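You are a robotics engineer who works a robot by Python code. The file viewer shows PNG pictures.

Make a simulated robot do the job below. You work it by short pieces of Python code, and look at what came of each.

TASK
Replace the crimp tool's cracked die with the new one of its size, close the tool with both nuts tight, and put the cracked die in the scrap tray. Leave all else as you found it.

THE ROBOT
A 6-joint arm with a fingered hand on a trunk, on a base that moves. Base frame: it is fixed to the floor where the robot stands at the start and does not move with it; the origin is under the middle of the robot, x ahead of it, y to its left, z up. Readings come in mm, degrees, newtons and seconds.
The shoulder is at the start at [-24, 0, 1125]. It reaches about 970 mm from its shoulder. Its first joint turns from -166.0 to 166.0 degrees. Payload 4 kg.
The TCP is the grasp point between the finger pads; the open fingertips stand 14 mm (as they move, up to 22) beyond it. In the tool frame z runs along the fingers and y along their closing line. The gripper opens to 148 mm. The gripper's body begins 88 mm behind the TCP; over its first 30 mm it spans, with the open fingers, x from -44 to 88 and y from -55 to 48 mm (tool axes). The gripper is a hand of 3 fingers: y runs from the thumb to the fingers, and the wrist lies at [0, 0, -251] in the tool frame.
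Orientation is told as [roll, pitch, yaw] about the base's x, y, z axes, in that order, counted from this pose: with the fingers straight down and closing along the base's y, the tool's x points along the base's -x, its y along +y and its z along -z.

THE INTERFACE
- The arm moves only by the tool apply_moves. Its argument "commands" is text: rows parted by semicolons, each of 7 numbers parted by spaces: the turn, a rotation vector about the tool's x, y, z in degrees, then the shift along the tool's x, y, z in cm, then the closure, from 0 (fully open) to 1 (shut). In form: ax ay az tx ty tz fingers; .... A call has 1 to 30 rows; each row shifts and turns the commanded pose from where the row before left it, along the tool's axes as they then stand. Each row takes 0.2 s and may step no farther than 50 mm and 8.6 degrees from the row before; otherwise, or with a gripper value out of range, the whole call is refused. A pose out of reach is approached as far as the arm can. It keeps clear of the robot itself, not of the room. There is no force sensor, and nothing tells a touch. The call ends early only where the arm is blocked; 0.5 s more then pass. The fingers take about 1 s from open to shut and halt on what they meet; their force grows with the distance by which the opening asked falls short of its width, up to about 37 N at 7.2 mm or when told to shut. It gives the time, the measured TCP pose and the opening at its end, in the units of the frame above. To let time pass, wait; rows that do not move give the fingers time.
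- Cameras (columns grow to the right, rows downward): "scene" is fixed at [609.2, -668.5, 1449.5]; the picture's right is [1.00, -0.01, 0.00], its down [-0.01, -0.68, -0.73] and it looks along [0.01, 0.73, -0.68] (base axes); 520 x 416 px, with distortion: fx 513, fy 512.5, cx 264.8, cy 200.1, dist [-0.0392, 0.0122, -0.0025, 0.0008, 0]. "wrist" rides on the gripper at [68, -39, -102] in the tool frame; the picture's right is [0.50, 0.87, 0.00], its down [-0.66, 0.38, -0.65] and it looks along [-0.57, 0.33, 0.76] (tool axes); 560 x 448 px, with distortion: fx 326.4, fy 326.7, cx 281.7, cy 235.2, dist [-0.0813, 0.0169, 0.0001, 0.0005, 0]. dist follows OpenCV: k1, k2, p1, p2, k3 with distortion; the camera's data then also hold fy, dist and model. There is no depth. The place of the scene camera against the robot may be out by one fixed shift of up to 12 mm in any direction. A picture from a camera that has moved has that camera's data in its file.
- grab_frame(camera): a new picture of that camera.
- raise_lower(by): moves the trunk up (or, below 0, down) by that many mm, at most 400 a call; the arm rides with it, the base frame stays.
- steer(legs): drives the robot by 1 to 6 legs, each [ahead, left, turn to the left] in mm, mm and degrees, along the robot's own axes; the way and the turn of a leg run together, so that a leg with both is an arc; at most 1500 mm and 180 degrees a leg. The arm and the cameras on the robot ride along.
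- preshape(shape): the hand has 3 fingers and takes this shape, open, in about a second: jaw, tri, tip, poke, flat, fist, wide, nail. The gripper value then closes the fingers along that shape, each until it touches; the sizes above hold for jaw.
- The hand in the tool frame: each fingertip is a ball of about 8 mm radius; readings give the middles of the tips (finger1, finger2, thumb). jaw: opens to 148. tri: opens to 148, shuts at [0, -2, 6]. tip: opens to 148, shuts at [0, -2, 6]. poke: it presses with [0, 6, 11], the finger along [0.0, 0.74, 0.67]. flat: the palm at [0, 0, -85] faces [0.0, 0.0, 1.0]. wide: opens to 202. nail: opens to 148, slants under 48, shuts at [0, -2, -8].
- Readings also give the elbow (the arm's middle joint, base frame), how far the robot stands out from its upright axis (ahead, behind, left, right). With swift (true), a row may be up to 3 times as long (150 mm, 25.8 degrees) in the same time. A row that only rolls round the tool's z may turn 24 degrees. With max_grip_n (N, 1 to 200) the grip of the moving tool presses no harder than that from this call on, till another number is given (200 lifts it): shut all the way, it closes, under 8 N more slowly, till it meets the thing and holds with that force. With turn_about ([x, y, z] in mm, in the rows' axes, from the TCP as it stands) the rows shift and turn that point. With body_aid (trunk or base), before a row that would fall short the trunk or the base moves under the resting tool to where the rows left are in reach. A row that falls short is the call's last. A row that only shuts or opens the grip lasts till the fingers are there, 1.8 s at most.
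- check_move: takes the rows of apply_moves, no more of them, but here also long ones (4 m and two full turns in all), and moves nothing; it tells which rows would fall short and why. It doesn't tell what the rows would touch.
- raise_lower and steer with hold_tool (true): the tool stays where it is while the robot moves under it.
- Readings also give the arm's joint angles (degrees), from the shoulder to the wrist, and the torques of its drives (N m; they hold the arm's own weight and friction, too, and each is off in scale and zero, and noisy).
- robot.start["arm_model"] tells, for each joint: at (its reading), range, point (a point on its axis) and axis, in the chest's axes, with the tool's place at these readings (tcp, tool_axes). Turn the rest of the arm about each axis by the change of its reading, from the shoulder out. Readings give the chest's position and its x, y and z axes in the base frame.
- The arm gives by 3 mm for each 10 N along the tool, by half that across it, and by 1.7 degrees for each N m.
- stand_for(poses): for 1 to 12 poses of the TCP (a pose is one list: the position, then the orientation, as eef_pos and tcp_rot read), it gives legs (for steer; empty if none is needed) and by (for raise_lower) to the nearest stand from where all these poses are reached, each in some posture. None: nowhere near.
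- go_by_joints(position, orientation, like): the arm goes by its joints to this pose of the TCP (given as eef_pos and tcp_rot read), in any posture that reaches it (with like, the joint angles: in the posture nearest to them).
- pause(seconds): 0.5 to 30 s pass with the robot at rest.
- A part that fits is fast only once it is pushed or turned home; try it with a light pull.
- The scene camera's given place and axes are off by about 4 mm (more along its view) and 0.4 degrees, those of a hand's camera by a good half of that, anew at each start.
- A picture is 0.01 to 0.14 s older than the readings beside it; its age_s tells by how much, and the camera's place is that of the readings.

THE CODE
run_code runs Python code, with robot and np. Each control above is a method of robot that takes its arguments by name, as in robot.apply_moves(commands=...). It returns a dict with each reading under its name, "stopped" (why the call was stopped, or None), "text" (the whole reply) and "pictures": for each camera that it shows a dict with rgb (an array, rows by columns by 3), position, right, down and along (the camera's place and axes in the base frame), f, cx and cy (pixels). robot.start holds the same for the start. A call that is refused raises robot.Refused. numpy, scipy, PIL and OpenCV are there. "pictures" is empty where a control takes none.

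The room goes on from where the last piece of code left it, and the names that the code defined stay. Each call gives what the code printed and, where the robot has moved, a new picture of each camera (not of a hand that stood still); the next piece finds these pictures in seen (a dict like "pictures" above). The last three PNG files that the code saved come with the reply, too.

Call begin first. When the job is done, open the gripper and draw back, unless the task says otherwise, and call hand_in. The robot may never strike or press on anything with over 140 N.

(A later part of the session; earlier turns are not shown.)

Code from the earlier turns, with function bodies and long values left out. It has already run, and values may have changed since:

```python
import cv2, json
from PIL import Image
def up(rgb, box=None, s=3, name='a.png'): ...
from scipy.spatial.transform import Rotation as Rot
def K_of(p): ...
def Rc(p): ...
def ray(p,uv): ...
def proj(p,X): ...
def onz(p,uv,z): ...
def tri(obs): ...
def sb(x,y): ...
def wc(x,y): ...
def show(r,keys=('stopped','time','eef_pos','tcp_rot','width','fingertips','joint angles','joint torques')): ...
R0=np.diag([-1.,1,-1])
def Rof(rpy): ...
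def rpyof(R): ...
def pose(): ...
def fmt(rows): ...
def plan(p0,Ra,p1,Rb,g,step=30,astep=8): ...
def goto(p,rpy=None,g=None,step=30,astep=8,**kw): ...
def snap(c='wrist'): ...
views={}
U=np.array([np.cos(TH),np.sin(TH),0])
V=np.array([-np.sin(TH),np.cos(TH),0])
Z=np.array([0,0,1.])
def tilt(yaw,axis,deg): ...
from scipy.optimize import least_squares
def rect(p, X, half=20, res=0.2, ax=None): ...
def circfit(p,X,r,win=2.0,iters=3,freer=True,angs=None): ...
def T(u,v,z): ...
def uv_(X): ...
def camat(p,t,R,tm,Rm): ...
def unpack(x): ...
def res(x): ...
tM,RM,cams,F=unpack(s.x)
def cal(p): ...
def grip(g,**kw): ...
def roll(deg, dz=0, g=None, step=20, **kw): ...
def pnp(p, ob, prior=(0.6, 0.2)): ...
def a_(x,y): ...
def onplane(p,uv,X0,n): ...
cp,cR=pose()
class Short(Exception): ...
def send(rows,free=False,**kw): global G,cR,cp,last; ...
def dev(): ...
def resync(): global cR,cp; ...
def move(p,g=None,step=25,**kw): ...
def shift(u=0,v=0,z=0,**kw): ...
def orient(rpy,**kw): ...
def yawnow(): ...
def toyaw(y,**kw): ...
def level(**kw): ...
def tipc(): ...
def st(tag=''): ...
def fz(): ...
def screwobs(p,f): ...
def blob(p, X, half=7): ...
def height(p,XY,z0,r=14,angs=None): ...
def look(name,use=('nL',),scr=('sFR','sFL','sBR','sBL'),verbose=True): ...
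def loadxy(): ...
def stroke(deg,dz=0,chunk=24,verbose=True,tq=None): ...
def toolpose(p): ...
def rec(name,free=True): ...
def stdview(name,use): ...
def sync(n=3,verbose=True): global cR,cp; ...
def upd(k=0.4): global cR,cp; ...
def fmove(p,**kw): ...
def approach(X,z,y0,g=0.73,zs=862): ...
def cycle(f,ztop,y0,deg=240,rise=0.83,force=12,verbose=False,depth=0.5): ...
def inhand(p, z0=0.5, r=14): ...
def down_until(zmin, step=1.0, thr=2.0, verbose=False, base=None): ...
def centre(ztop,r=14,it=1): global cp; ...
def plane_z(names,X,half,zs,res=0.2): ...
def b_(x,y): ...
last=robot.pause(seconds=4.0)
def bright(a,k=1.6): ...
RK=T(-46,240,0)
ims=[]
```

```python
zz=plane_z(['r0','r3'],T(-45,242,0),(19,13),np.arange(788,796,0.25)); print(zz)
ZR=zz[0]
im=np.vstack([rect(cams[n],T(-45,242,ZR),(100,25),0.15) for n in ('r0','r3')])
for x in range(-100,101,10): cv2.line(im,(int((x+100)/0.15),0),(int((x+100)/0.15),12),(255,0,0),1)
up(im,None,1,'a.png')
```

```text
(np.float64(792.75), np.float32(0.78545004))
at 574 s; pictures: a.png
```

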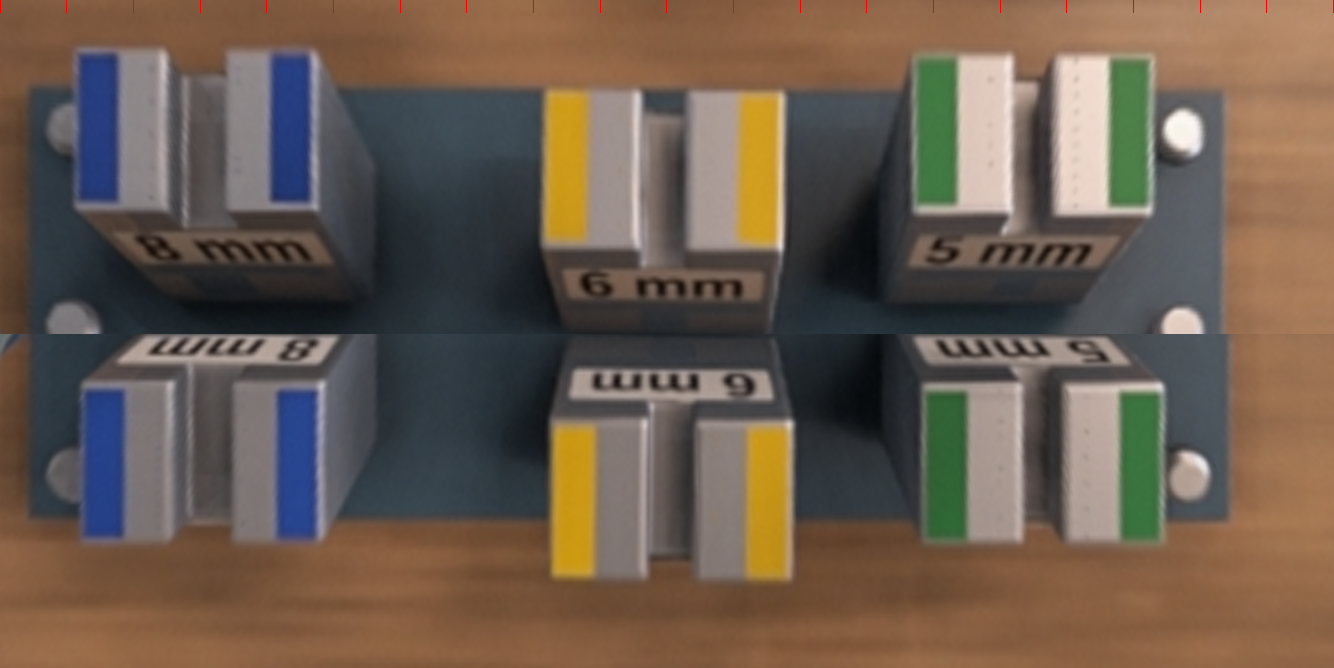

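```python
def stripes(q,X,ax=None,half=(26,18),res=0.1):
    a,b=ax if ax is not None else (-V,-U)
    t=rect(q,X,half,res,(a,b)).astype(float)
    y=(t[...,1]-t[...,2])/(t.sum(-1)/3+8)
    hi=np.percentile(y,95); m=(y>hi*0.55)
    n,lab,stt,cen=cv2.connectedComponentsWithStats(m.astype(np.uint8))
    ks=[k for k in np.argsort(-stt[:,4]) if k>0][:2]; ks.sort(key=lambda k:cen[k][0])
    c=[np.array(X)+a*(cen[k][0]*res-half[0])+b*(cen[k][1]*res-half[1]) for k in ks]
    d=c[1]-c[0]; ang=np.degrees(np.arctan2(np.cross(a,d)[2],a@d))
    return (c[0]+c[1])/2,ang,np.linalg.norm(d),[round(stt[k,4]*res*res) for k in ks]
for n in ('r0','r1','r2','r3'):
    c,a,s,ar=stripes(cams[n],T(-45,242,ZR)); print(n,uv_(c),round(a,2),round(s,2),ar)
NEW=T(-45,241.8,ZR)
approach(NEW-U*7.5+V*1.2,812,-66.6,g=0.67); st()
def toolcam(p): return camat(p,np.zeros(3),R0,tM,RM)
def die_in_tool(p,zt):
    # zt: depth of the die's top along the tool's z
    c,a,s,ar=stripes(toolcam(p),R0@np.array([0,7.5,zt]),(np.array([1.,0,0]),np.array([0,-1.,0])))
    return R0.T@c,a,s,ar
p=rec('n0'); print(die_in_tool(p,cp[2]-ZR)); print(last['fingertips'])
```

```text
r0 [-45.05 242.7  792.75] -1.25 28.75 [126, 120]
r1 [-45.47 241.57 792.75] -0.49 28.96 [127, 123]
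r2 [-44.31 242.81 792.75] -0.32 28.92 [129, 119]
r3 [-45.36 241.53 792.75] -0.06 29.06 [136, 125]
 t582 cmd [-52.39 242.98 811.92] yaw-66.7 dev [ 0.16  0.05 -0.12 -0.05 -0.01 -0.11] w 50.1 tipc [-0.02  0.61 32.41  5.7 ] J7 33.2 T [-1.08, -19.05, -4.2, -0.07, -0.1, -0.05]
(array([ 0.2 ,  7.23, 19.17]), np.float64(-0.12670519670833102), np.float64(28.821907774763165), [123, 119])
[[28.5, 16.0, 5.3], [-28.7, 15.7, 5.7], [0.4, -31.8, 6.1]]
at 582 s; pictures: scene, wrist
```

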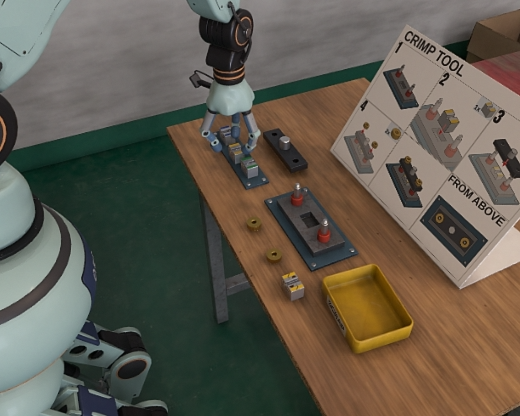

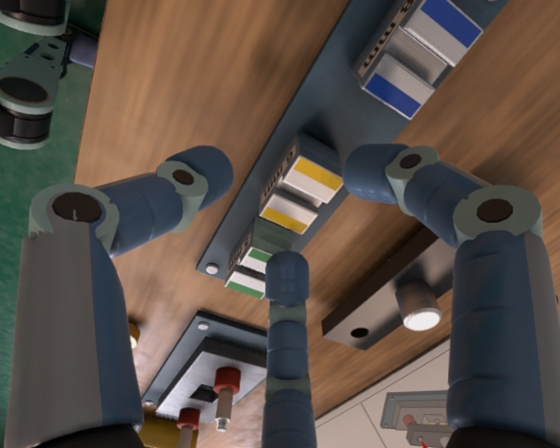

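```python
print('old held',die_in_tool(views['e4'],1.7), 'old pre',die_in_tool(views['e1'],1.7))
shift(v=1.4); move([*cp[:2],806]); p=rec('n1'); print(die_in_tool(p,cp[2]-ZR))
down_until(794.3,1.5,1.3,True)
p=rec('n2'); print(die_in_tool(p,cp[2]-ZR))
s=snap('scene'); up(s['rgb'],(195,105,285,195),8,'a.png')
```

```text
old held (array([-1.34,  8.6 ,  1.7 ]), np.float64(-0.06301968728813882), np.float64(29.609505772982146), [134, 131]) old pre (array([-1.4 ,  7.69,  1.7 ]), np.float64(-0.10415340006759441), np.float64(29.423628358145425), [131, 126])
(array([-2.85,  7.14, 13.25]), np.float64(-0.18248139755057974), np.float64(28.981775717803735), [124, 119])
 t584 cmd [-52.39 244.38 804.5 ] yaw-66.7 dev [ 1.53  0.97  0.7   0.04  0.03 -0.11] w 50.1 tipc [-0.02  0.61 32.41  5.7 ] J7 33.6 T [-1.45, -18.44, -4.29, -0.07, -0.01, -0.05]
 t584 cmd [-52.39 244.38 803.  ] yaw-66.7 dev [-0.07  1.27  1.5   0.08 -0.06 -0.11] w 50.1 tipc [-0.02  0.61 32.41  5.7 ] J7 33.7 T [-1.21, -18.52, -4.06, -0.05, -0.13, -0.03]
 t585 cmd [-52.39 244.38 801.5 ] yaw-66.7 dev [-1.17  1.27  0.8  -0.05 -0.01 -0.11] w 50.1 tipc [-0.02  0.61 32.41  5.7 ] J7 33.7 T [-1.01, -18.56, -4.13, -0.03, -0.1, -0.03]
 t585 cmd [-52.39 244.38 800.  ] yaw-66.7 dev [-1.47 -0.93  1.9   0.08 -0.06 -0.11] w 50.1 tipc [-0.02  0.61 32.41  5.7 ] J7 33.7 T [-0.96, -18.64, -3.86, -0.02, -0.12, -0.08]
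 t586 cmd [-52.39 244.38 798.5 ] yaw-66.7 dev [ 0.03 -0.83  0.5  -0.05 -0.01 -0.11] w 50.1 tipc [-0.02  0.61 32.41  5.7 ] J7 33.6 T [-1.08, -18.63, -4.14, 0.04, -0.03, -0.09]
 t586 cmd [-52.39 244.38 797.  ] yaw-66.7 dev [ 1.23  0.47  0.2  -0.01 -0.1  -0.11] w 49.7 tipc [-0.02  0.61 32.41  5.7 ] J7 33.6 T [-1.22, -18.51, -3.78, -0.03, -0.11, -0.07]
 t587 cmd [-52.39 244.38 795.5 ] yaw-66.7 dev [-0.77 -0.33  1.5  -0.01 -0.1  -0.11] w 49.7 tipc [-0.02  0.61 32.41  5.7 ] J7 33.8 T [-1.02, -18.26, -4.25, 0.07, -0.07, -0.11]
 t587 cmd [-52.39 244.38 794.3 ] yaw-66.7 dev [ 1.73  0.57 -0.3  -0.01 -0.1  -0.11] w 49.7 tipc [-0.02  0.61 32.41  5.7 ] J7 33.9 T [-1.53, -18.38, -4.22, -0.06, -0.07, -0.05]
no touch t587 cmd [-52.39 244.38 794.3 ] yaw-66.7 dev [ 1.73  0.57 -0.3  -0.01 -0.1  -0.11] w 49.7 tipc [-0.02  0.61 32.41  5.7 ] J7 33.9 T [-1.53, -18.38, -4.22, -0.06, -0.07, -0.05]
[-18.44 -18.52 -18.56 -18.64 -18.63 -18.51 -18.26 -18.38]
(array([-1.79,  7.05,  1.55]), np.float64(0.03768001017687339), np.float64(28.9546396465307), [127, 121])
at 587 s; pictures: scene, wrist, a.png
```

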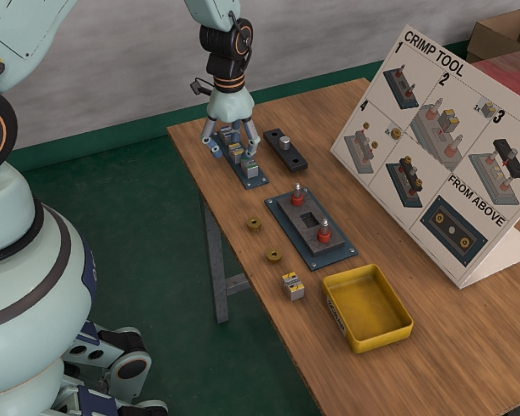

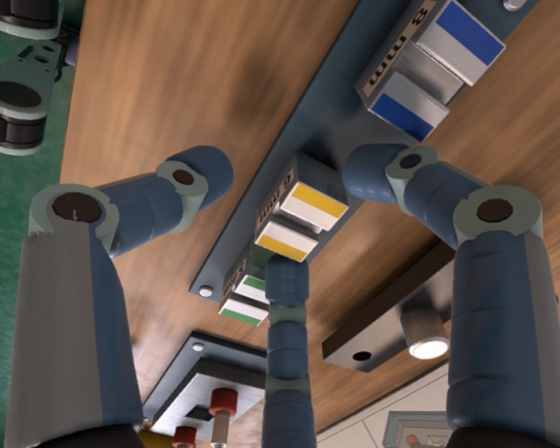

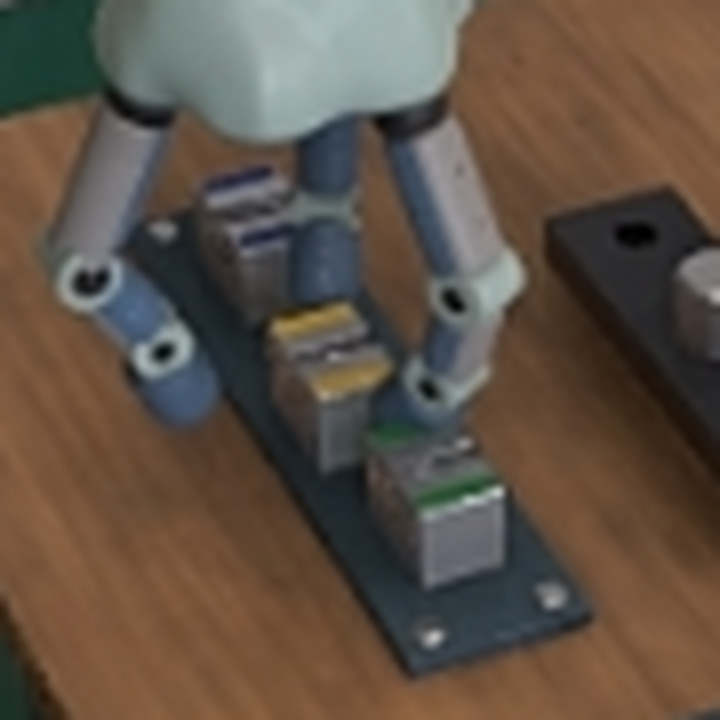

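```python
for n in ('d0','d1','d2','d3'): print(n,stripes(cams[n],T(-0.35,-0.65,793.5))[1:])
grip(1.0,max_grip_n=8); last=robot.pause(seconds=0.5); st('grip'); print(last['fingertips'])
pa=rec('n3'); print(die_in_tool(pa,1.55))
shift(z=4,step=2); st(); pb=rec('n4'); print(die_in_tool(pb,1.55))
shift(z=26,step=6); st(); pc=rec('n5'); print(die_in_tool(pc,1.55)); print(last['fingertips'])
up(np.hstack([q['rgb'][120:330,190:400] for q in (pa,pb,pc)]),None,2.4,'a.png')
```

```text
d0 (np.float64(-0.08885889823270786), np.float64(29.023209262797803), [128, 120])
d1 (np.float64(-0.11320823812982461), np.float64(29.17285129891842), [130, 122])
d2 (np.float64(-0.3425315703054313), np.float64(28.912245902999008), [128, 115])
d3 (np.float64(0.0035610261655306666), np.float64(28.97110443700662), [130, 121])
grip t590 cmd [-52.39 244.38 794.3 ] yaw-66.7 dev [ 1.63  0.57 -0.7  -0.05 -0.01  0.19] w 24.1 tipc [-2.79 14.48 24.51  5.13] J7 33.8 T [-1.37, -19.03, -3.99, -0.02, -0.02, -0.05]
[[21.4, 10.5, 5.6], [-27.3, 14.8, 4.9], [0.6, -9.8, 4.9]]
(array([-3.06,  8.42,  1.55]), np.float64(1.3508671930235656), np.float64(29.077733971900148), [123, 124])
 t591 cmd [-52.39 244.38 798.3 ] yaw-66.7 dev [-0.47  1.27  0.1   0.13  0.07 -0.01] w 24.1 tipc [-2.81 13.48 23.53  5.93] J7 33.7 T [-1.31, -19.42, -4.4, -0.01, -0.01, -0.08]
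(array([-3.04,  8.19,  1.55]), np.float64(0.043171362277092354), np.float64(28.82419228049407), [120, 120])
 t593 cmd [-52.39 244.38 824.3 ] yaw-66.7 dev [-0.97  0.47  0.1   0.13  0.07 -0.01] w 24.9 tipc [-3.25 14.33 23.57  4.6 ] J7 33.2 T [-1.22, -18.54, -4.83, -0.01, -0.15, -0.08]
(array([-3.37,  8.67,  1.55]), np.float64(0.3355800065369765), np.float64(28.828050261510676), [116, 116])
[[20.2, 11.9, 4.3], [-26.8, 15.2, 5.4], [0.1, -9.0, 4.1]]
at 593 s; pictures: scene, wrist, a.png
```

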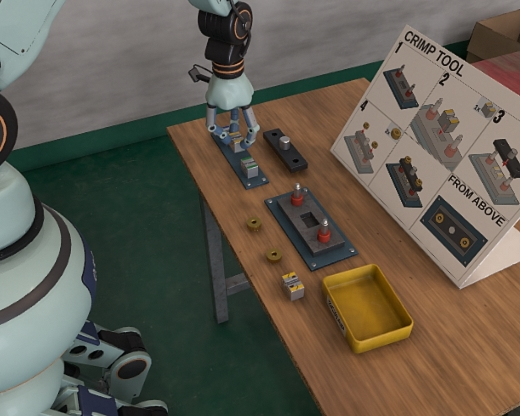

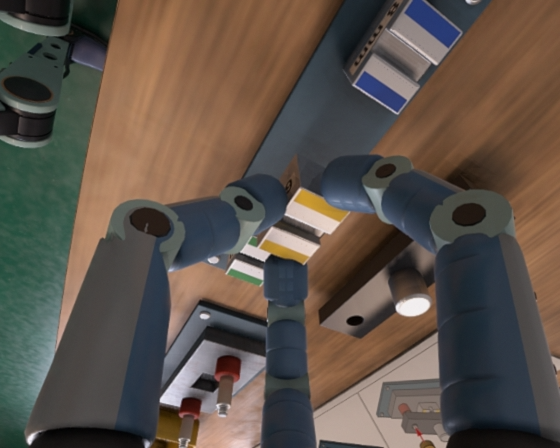

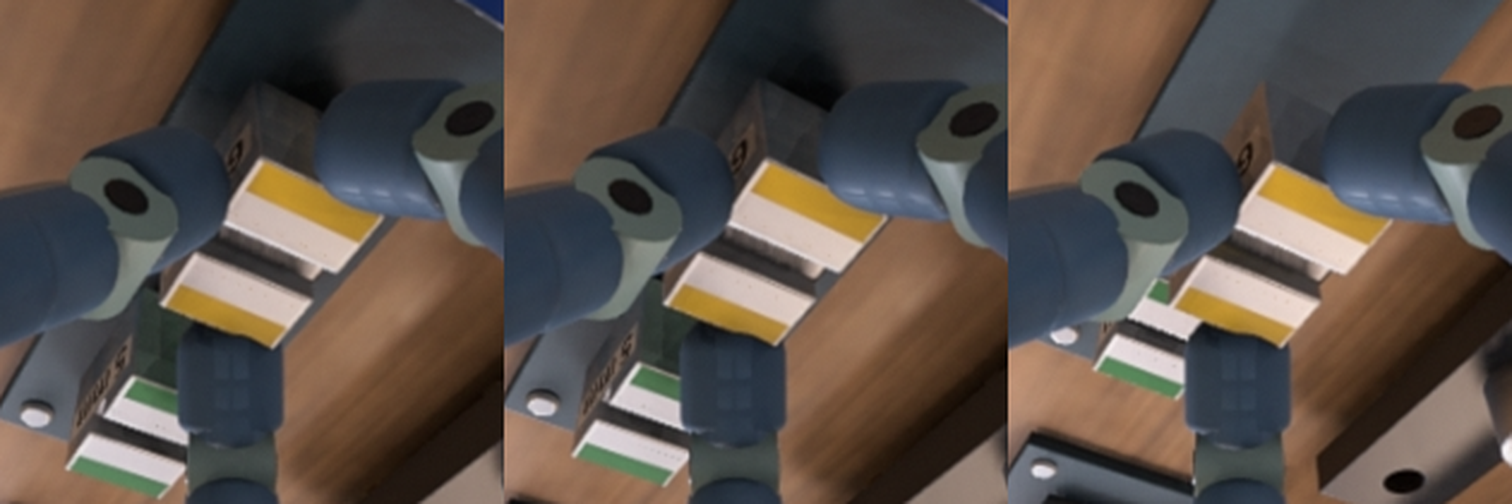

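```python
shift(z=40,step=10); upd()
PK=T(-0.4,-0.35,0)
tgt=PK-U*8.7+V*3.4
move([*tgt[:2],864],step=15); upd(); orient([0,0,-66.45]); upd(); fmove([*tgt[:2],840],step=8); fmove([*tgt[:2],822],step=6); fmove([*tgt[:2],816],step=6); st()
def wire(q,img,c,hx,hy,z0,z1,a,b,col,s,off):
    P_=[c+a*i*hx+b*j*hy for i,j in((1,1),(1,-1),(-1,-1),(-1,1))]
    top=(proj(q,[[*x[:2],z0] for x in P_])-off+.5)*s-.5; bot=(proj(q,[[*x[:2],z1] for x in P_])-off+.5)*s-.5
    for i in range(4):
        for A,B in((top[i],top[(i+1)%4]),(bot[i],bot[(i+1)%4]),(top[i],bot[i])):
            cv2.line(img,tuple((A*16).astype(int)),tuple((B*16).astype(int)),col,1,cv2.LINE_AA,4)
def diecheck(name,zt=1.8,png='a.png'):
    q=look(name,use=()); p=views[name]; c,a,s,ar=die_in_tool(p,zt)
    W=q['t']+q['Rt']@c; yaw=rpyof(q['Rt'])[2]+66.15+a
    print('in tool',c,round(a,2),round(s,2),'world',uv_(W),'yaw',round(yaw,2),'rp',rpyof(q['Rt'])[:2])
    off=np.array([220,110]); S=7
    im=cv2.resize(bright(q['rgb'],1.5)[110:280,220:390],None,fx=S,fy=S,interpolation=cv2.INTER_CUBIC)
    Rz=Rot.from_euler('z',yaw,degrees=True).as_matrix()
    wire(q,im,W,18.1,12.1,W[2],W[2]-23.7,Rz@V,Rz@U,(255,0,0),S,off)
    wire(q,im,PK,19.3,12.8,780.5,780.5,V,U,(0,255,0),S,off)
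    Image.fromarray(im).save(png); return q,W,yaw
q,W,yw=diecheck('i0')
```

```text
t602 cmd [ -9.1    3.48 815.76] yaw-66.6 dev [-0.27  0.59 -0.36  0.04  0.02 -0.1 ] w 23.1 tipc [-2.75 13.42 23.79  5.1 ] J7 -3.4 T [0.11, -19.35, -4.2, -0.06, -0.1, -0.07]
i0 ['sBL'] corr [-0.2  -0.31 -0.21 -0.07  0.02  0.03] cost 0.4 tool-cmd [-0.07 -0.39 -0.12]
in tool [-2.78  8.46  1.8 ] 2.2 29.03 world [ -0.89   0.31 813.84] yaw 1.77 rp [-0.06 -0.06]
at 601 s; pictures: scene, wrist, a.png
```

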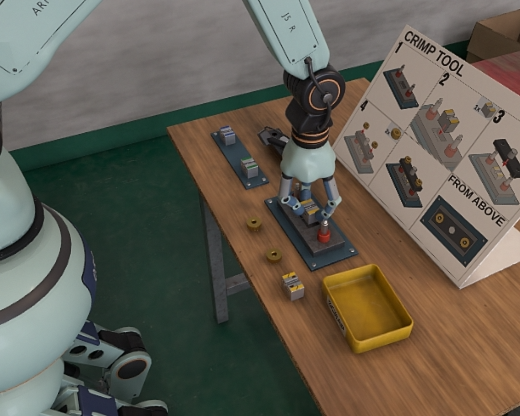

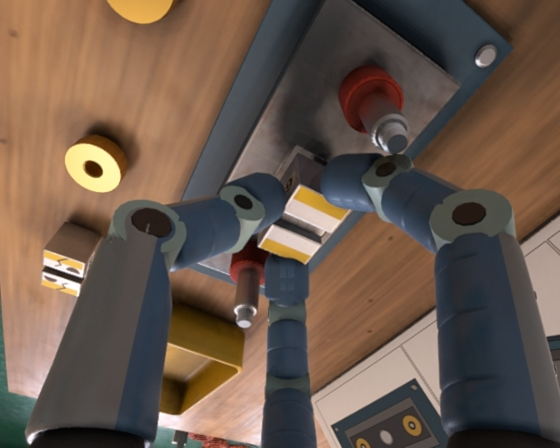

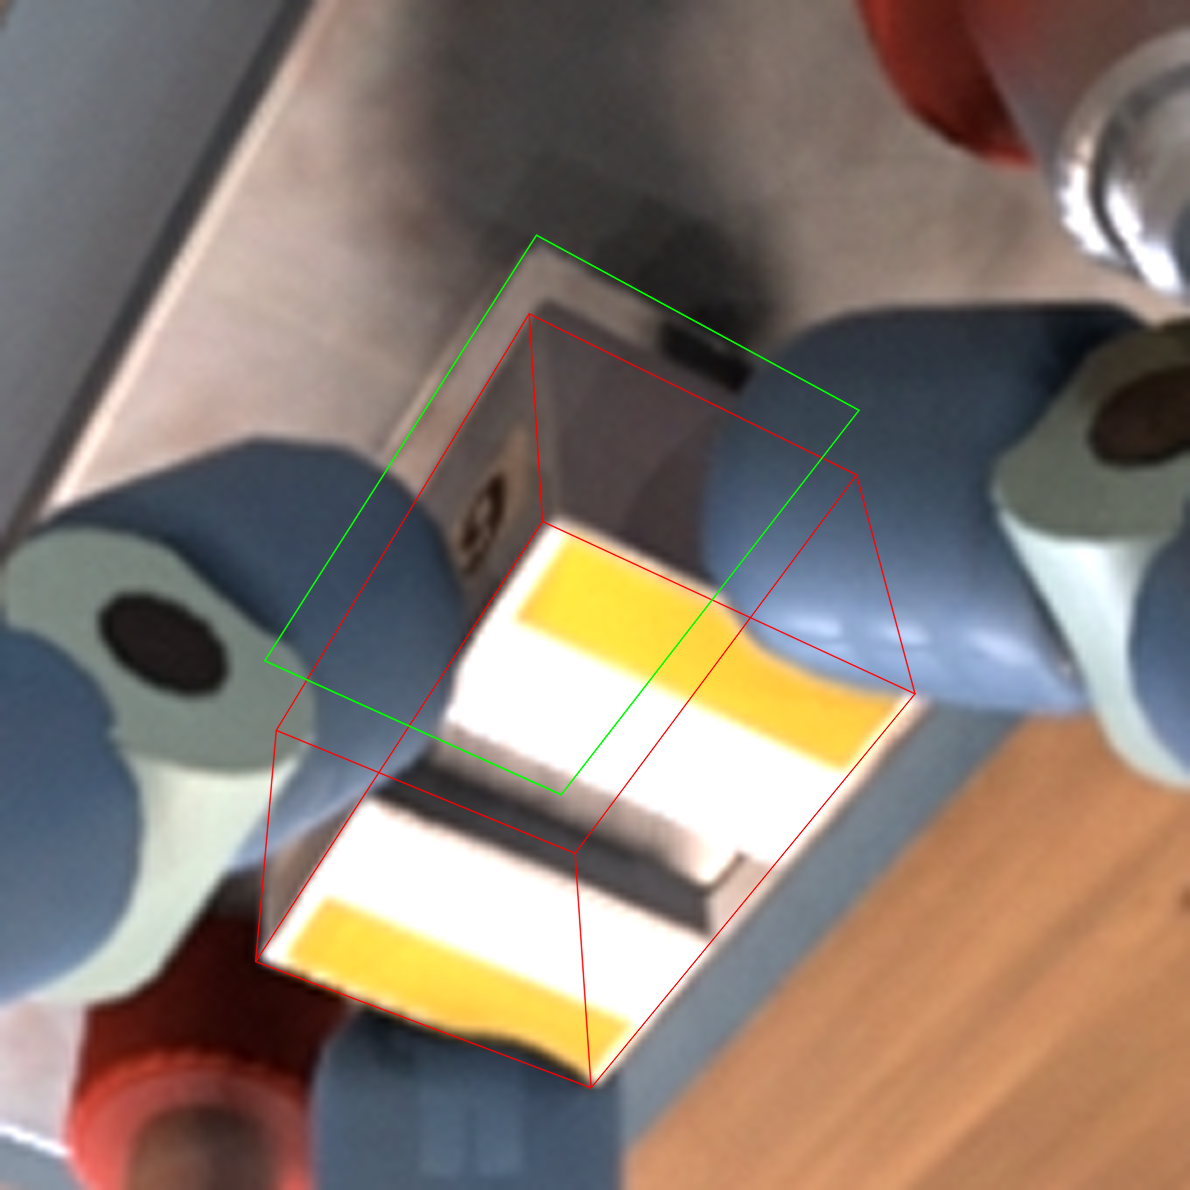

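```python
def diefit(q,px,W0,H=24.0,S=7,off=(220,110)):
    # px: dict (sv,su,down)->pixel in the zoomed picture
    def f(x):
        Rr=Rot.from_rotvec(x[3:],degrees=True).as_matrix(); r=[x[3:5]/4]
        for (i,j,k),uv in px.items():
            X=W0+x[:3]+Rr@(V*18.1*i+U*12.1*j-Z*H*k)
            r.append((proj(q,X)[0]-((np.array(uv)+.5)/S-.5+off))/0.4)
        return np.concatenate(r)
    s=least_squares(f,np.zeros(6)); x=s.x; Rr=Rot.from_rotvec(x[3:],degrees=True).as_matrix()
    print('top',uv_(W0+x[:3]),'bottom',uv_(W0+x[:3]-Rr@Z*H),'rot uvz',np.array([x[3:]@U,x[3:]@V,x[5]]),'cost',round(s.cost,1))
    return W0+x[:3],Rr
for H in (24,25,26):
    Wt,Rr=diefit(q,{(1,-1,0):(553,516),(1,1,0):(928,703),(-1,-1,0):(255,960),(-1,1,0):(592,1087),(1,-1,1):(543,299)},W,H)
print(uv_(onz(q,((np.array([533,243])+.5)/7-.5+(220,110)),780.5)))
# die height from the rack picture
r0=cams['r0']; up(rect(r0,T(-57.1,242,780),(25,18),0.05,(-V,-Z)),None,1,'a.png')
```

```text
top [ -1.42   1.65 815.65] bottom [ -1.33   2.14 791.66] rot uvz [ 1.15 -0.24  1.11] cost 2.4
top [ -1.09   1.19 815.  ] bottom [ -0.87   1.45 790.  ] rot uvz [ 0.58 -0.51  1.01] cost 2.6
top [ -0.77   0.76 814.37] bottom [ -0.41   0.77 788.37] rot uvz [ 0.02 -0.8   0.91] cost 4.6
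[-13.07  18.36 780.5 ]
at 601 s; pictures: a.png
```

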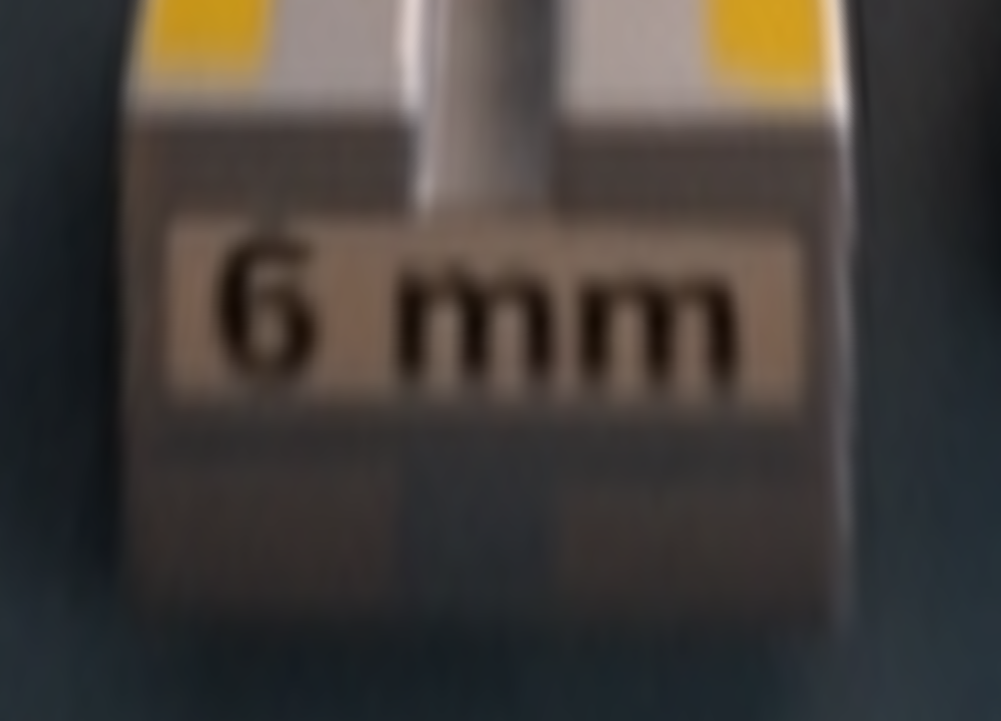

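```python
roll(-1.0); shift(u=0.2,v=-1.2); shift(z=-7,step=3); st()
q,W,yw=diecheck('i1',png='b.png')
im=cv2.resize(bright(q['rgb'],1.8)[110:280,220:390],None,fx=7,fy=7,interpolation=cv2.INTER_CUBIC); Image.fromarray(im).save('a.png')
```

```text
t604 cmd [ -8.9    2.28 808.76] yaw-67.6 dev [-1.03  0.91  0.44 -0.05 -0.02  0.2 ] w 23.9 tipc [-2.97 13.19 23.59  4.77] J7 -2.8 T [-0.08, -19.2, -4.22, 0.0, -0.04, -0.09]
i1 ['sBL'] corr [-0.17 -0.17 -0.15 -0.04  0.02  0.03] cost 0.2 tool-cmd [-0.21  0.04  0.02]
in tool [-2.86  8.74  1.8 ] 1.72 28.98 world [ -0.41  -0.67 806.97] yaw 0.33 rp [-0.04 -0.01]
at 604 s; pictures: scene, wrist, b.png, a.png
```

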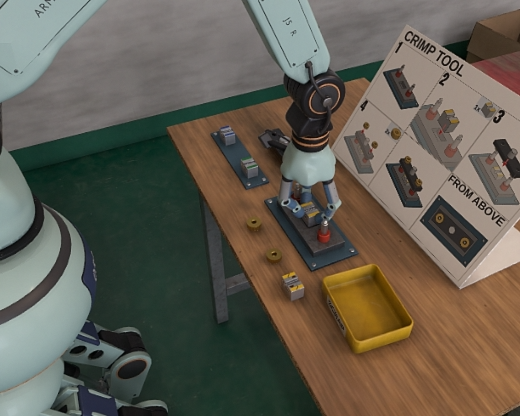

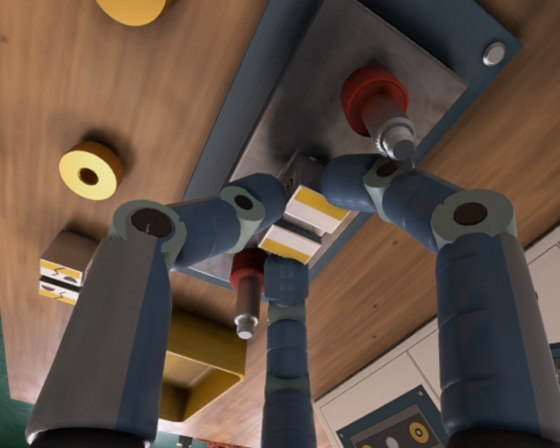

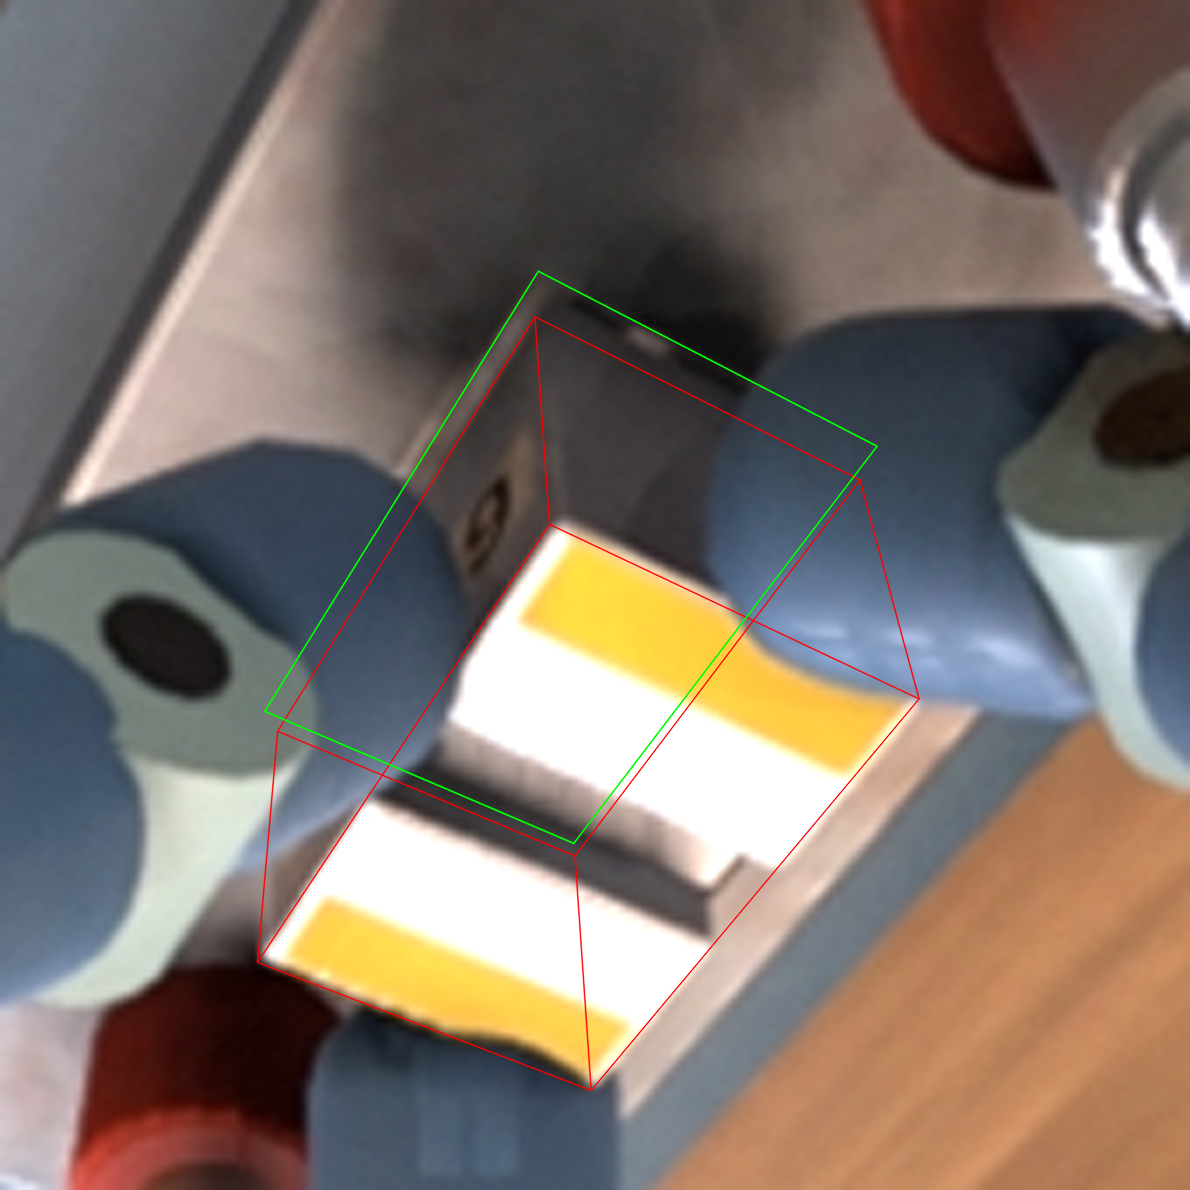

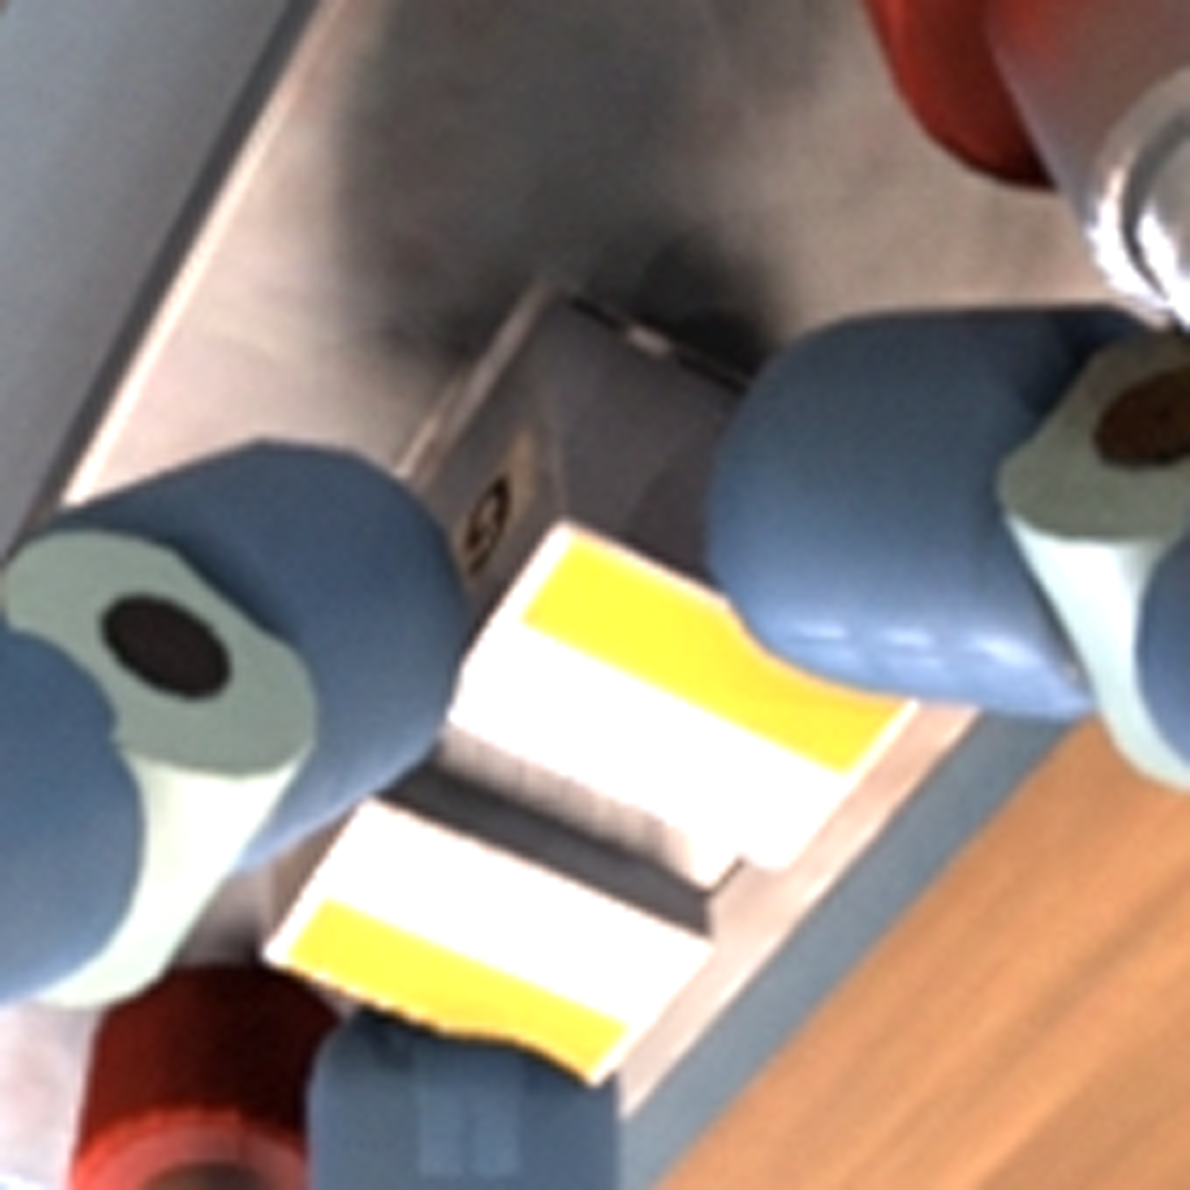

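```python
hit=down_until(793.5,1.0,1.8,True,base=-19.2)
q=look('i2',use=())
im=cv2.resize(bright(q['rgb'],1.6)[110:280,220:390],None,fx=6,fy=6,interpolation=cv2.INTER_CUBIC); Image.fromarray(im).save('a.png')
```

```text
t605 cmd [ -8.9    2.28 807.76] yaw-67.6 dev [ 0.37 -0.59  0.84 -0.05 -0.02  0.2 ] w 24.0 tipc [-2.97 13.19 23.59  4.77] J7 -2.8 T [0.05, -19.52, -4.2, -0.02, -0.04, -0.1]
 t605 cmd [ -8.9    2.28 806.76] yaw-67.6 dev [ 0.07 -0.49  1.04 -0.05 -0.02  0.2 ] w 24.1 tipc [-2.91 13.25 23.64  5.2 ] J7 -2.8 T [0.07, -18.94, -4.3, 0.0, -0.06, -0.06]
 t606 cmd [ -8.9    2.28 805.76] yaw-67.6 dev [ 0.47  0.11  0.84 -0.09  0.07  0.2 ] w 24.7 tipc [-2.91 13.25 23.64  5.2 ] J7 -2.8 T [-0.02, -19.08, -4.14, -0.02, -0.05, -0.06]
 t607 cmd [ -8.9    2.28 804.76] yaw-67.6 dev [-0.03 -0.39 -1.16 -0.09  0.07  0.2 ] w 24.0 tipc [-2.91 13.25 23.64  5.2 ] J7 -2.8 T [-0.19, -19.45, -4.38, -0.03, -0.09, -0.07]
 t608 cmd [ -8.9    2.28 803.76] yaw-67.6 dev [-0.23  0.71 -0.66 -0.09  0.07  0.2 ] w 25.2 tipc [-2.91 13.25 23.64  5.2 ] J7 -2.8 T [0.06, -19.07, -4.54, -0.02, -0.14, -0.07]
 t608 cmd [ -8.9    2.28 802.76] yaw-67.6 dev [-0.03  0.61  0.74 -0.09  0.07  0.2 ] w 24.4 tipc [-2.91 13.25 23.64  5.2 ] J7 -2.8 T [-0.12, -19.24, -4.42, -0.04, -0.07, -0.07]
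 t609 cmd [ -8.9    2.28 801.76] yaw-67.6 dev [-1.63  0.81  1.24 -0.09  0.07  0.2 ] w 24.3 tipc [-2.91 13.25 23.64  5.2 ] J7 -2.8 T [0.04, -19.21, -4.23, 0.02, -0.1, -0.08]
 t610 cmd [ -8.9    2.28 800.76] yaw-67.6 dev [-0.53  0.31 -0.06 -0.09  0.07  0.2 ] w 23.6 tipc [-2.91 13.25 23.64  5.2 ] J7 -2.8 T [-0.07, -18.97, -4.5, -0.04, -0.21, -0.06]
 t610 cmd [ -8.9    2.28 799.76] yaw-67.6 dev [-0.43  0.31  0.44 -0.09  0.07  0.2 ] w 23.6 tipc [-2.91 13.25 23.64  5.2 ] J7 -2.8 T [0.12, -19.39, -4.33, -0.01, -0.13, -0.05]
 t611 cmd [ -8.9    2.28 798.76] yaw-67.6 dev [-0.43  0.11  0.14 -0.09  0.07  0.2 ] w 24.1 tipc [-2.91 13.25 23.64  5.2 ] J7 -2.8 T [0.01, -19.23, -4.56, -0.02, -0.11, -0.06]
 t612 cmd [ -8.9    2.28 797.76] yaw-67.6 dev [ 0.37  0.01  0.14 -0.09  0.07  0.2 ] w 23.2 tipc [-2.91 13.25 23.64  5.2 ] J7 -2.8 T [-0.12, -19.59, -4.42, -0.01, -0.17, -0.05]
 t612 cmd [ -8.9    2.28 796.76] yaw-67.6 dev [-0.53  0.01  1.14 -0.09  0.07  0.2 ] w 24.4 tipc [-2.91 13.25 23.64  5.2 ] J7 -2.8 T [-0.14, -19.11, -4.23, 0.02, -0.04, -0.05]
 t613 cmd [ -8.9    2.28 795.76] yaw-67.6 dev [-0.53 -0.09  1.84 -0.05 -0.02  0.2 ] w 24.5 tipc [-2.91 13.25 23.64  5.2 ] J7 -2.8 T [0.04, -18.67, -4.2, 0.03, -0.08, -0.14]
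 t614 cmd [ -8.9    2.28 794.76] yaw-67.6 dev [-0.83  0.31  1.84 -0.05 -0.02  0.2 ] w 24.8 tipc [-3.01 13.14 23.55  4.97] J7 -2.8 T [-0.03, -17.9, -3.5, -0.01, -0.12, -0.04]
 t614 cmd [ -8.9    2.28 793.76] yaw-67.6 dev [ 0.37  0.11  3.04  0.08 -0.08  0.1 ] w 25.3 tipc [-3.01 13.14 23.55  4.97] J7 -2.8 T [0.05, -17.18, -3.04, -0.03, -0.14, -0.07]
touch 2.0 t614 cmd [ -8.9    2.28 793.76] yaw-67.6 dev [ 0.37  0.11  3.04  0.08 -0.08  0.1 ] w 25.3 tipc [-3.01 13.14 23.55  4.97] J7 -2.8 T [0.05, -17.18, -3.04, -0.03, -0.14, -0.07]
i2 ['sBL'] corr [-0.11  0.07 -0.04 -0.    0.01  0.02] cost 0.0 tool-cmd [0.03 0.19 0.95]
at 614 s; pictures: scene, wrist, a.png
```

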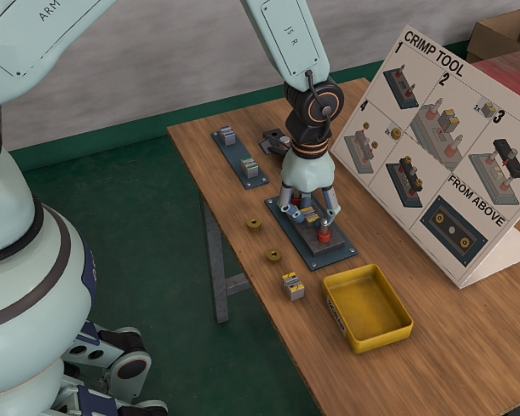

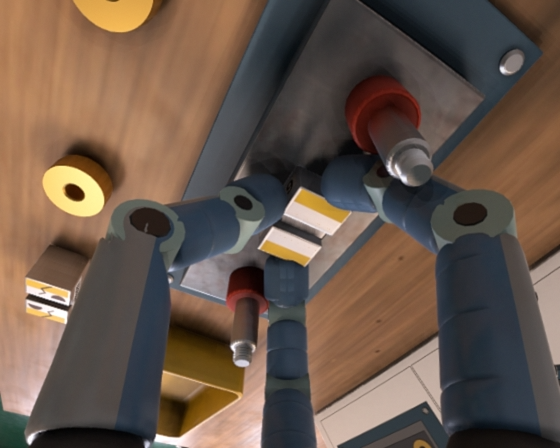

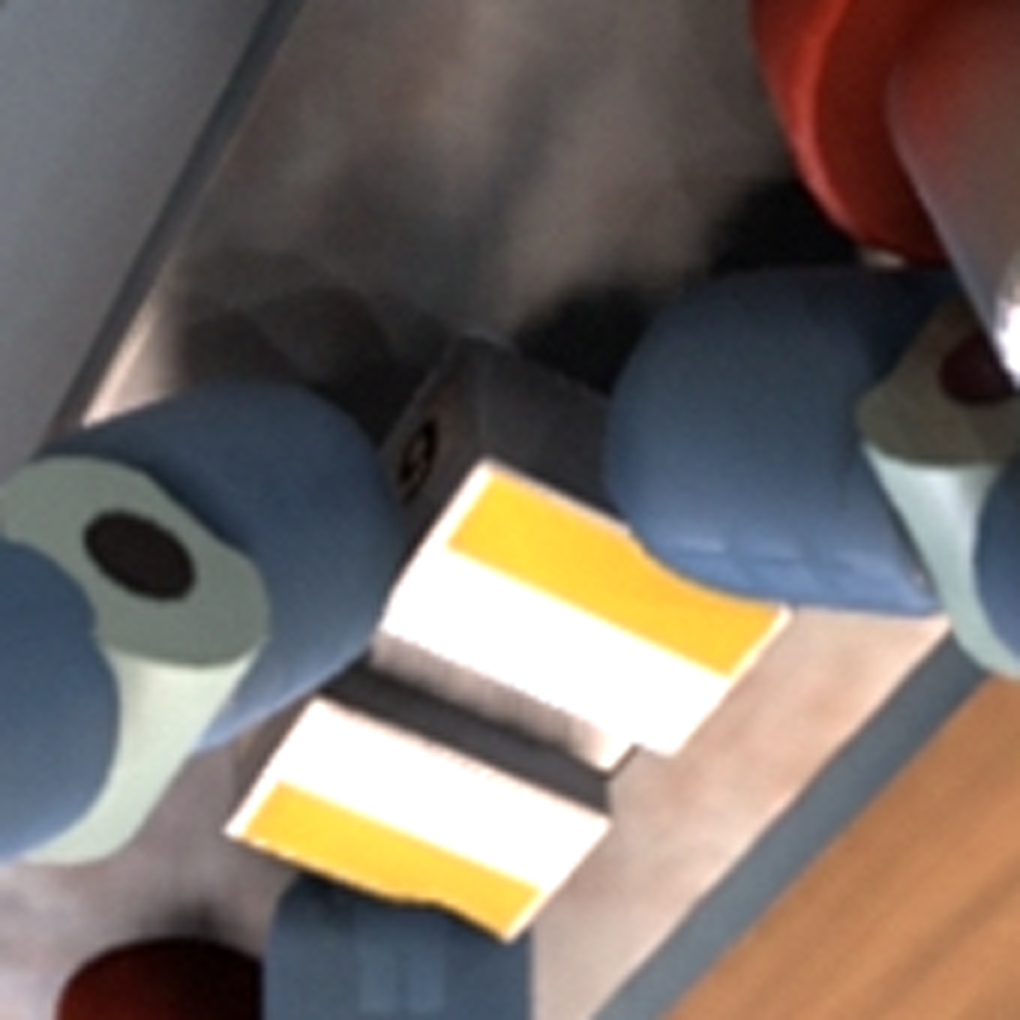

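```python
shift(z=2); grip(0.68); st(); shift(z=25,step=6); upd(0.5); fmove([*cp[:2],870]); sync(3); grip(0.0)
for nm,pos,y in (('q3',T(10,0,850),-186.15),('q0',T(-10,0,850),-6.15)):
    fmove([*pos[:2],870]); toyaw(y); upd(); fmove(pos); level(); q=look(nm,use=()); shift(z=870-cp[2])
print('new',plane_z(['q0','q3'],T(0,-0.7,0),(19,13),np.arange(790,798,0.25)),'old',plane_z(['d0','d3'],T(0,-0.7,0),(19,13),np.arange(790,798,0.25)))
for n in ('q0','q3','d0','d3'):
    c,a,s,ar=stripes(cams[n],T(-0.35,-0.65,793.5)); print(n,uv_(c),round(a,2),round(s,2))
up(np.vstack([np.hstack([rect(cams[n],T(0,0,793.5),(30,25),0.1) for n in nn]) for nn in (('q0','q3'),('d0','d3'))]),None,1,'a.png')
```

```text
t616 cmd [ -8.9    2.28 795.76] yaw-67.6 dev [ 0.17 -0.09  0.04  0.04  0.01  0.1 ] w 48.9 tipc [-0.64  0.85 32.27  6.07] J7 -2.8 T [-0.11, -18.52, -3.95, -0.03, -0.02, -0.05]
sync [-0.45 -0.09  0.21  0.02  0.03  0.06]
q3 ['sFR', 'sFL', 'sBR', 'sBL'] corr [-0.59  0.57  0.22  0.22  0.1  -0.08] cost 2.9 tool-cmd [-0.65  0.66  0.32]
q0 ['sFR', 'sFL', 'sBR', 'sBL'] corr [ 0.27  0.06 -0.64 -0.11  0.01  0.06] cost 1.4 tool-cmd [ 0.58 -0.25 -0.48]
new (np.float64(794.75), np.float32(0.9894789)) old (np.float64(795.0), np.float32(0.9913693))
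q0 [  0.71  -0.13 793.5 ] -0.5 29.07
q3 [ -0.57   0.06 793.5 ] -0.37 29.01
d0 [  0.33  -0.55 793.5 ] -0.09 29.02
d3 [ -1.18  -0.44 793.5 ] 0.0 28.97
at 630 s; pictures: scene, wrist, a.png
```

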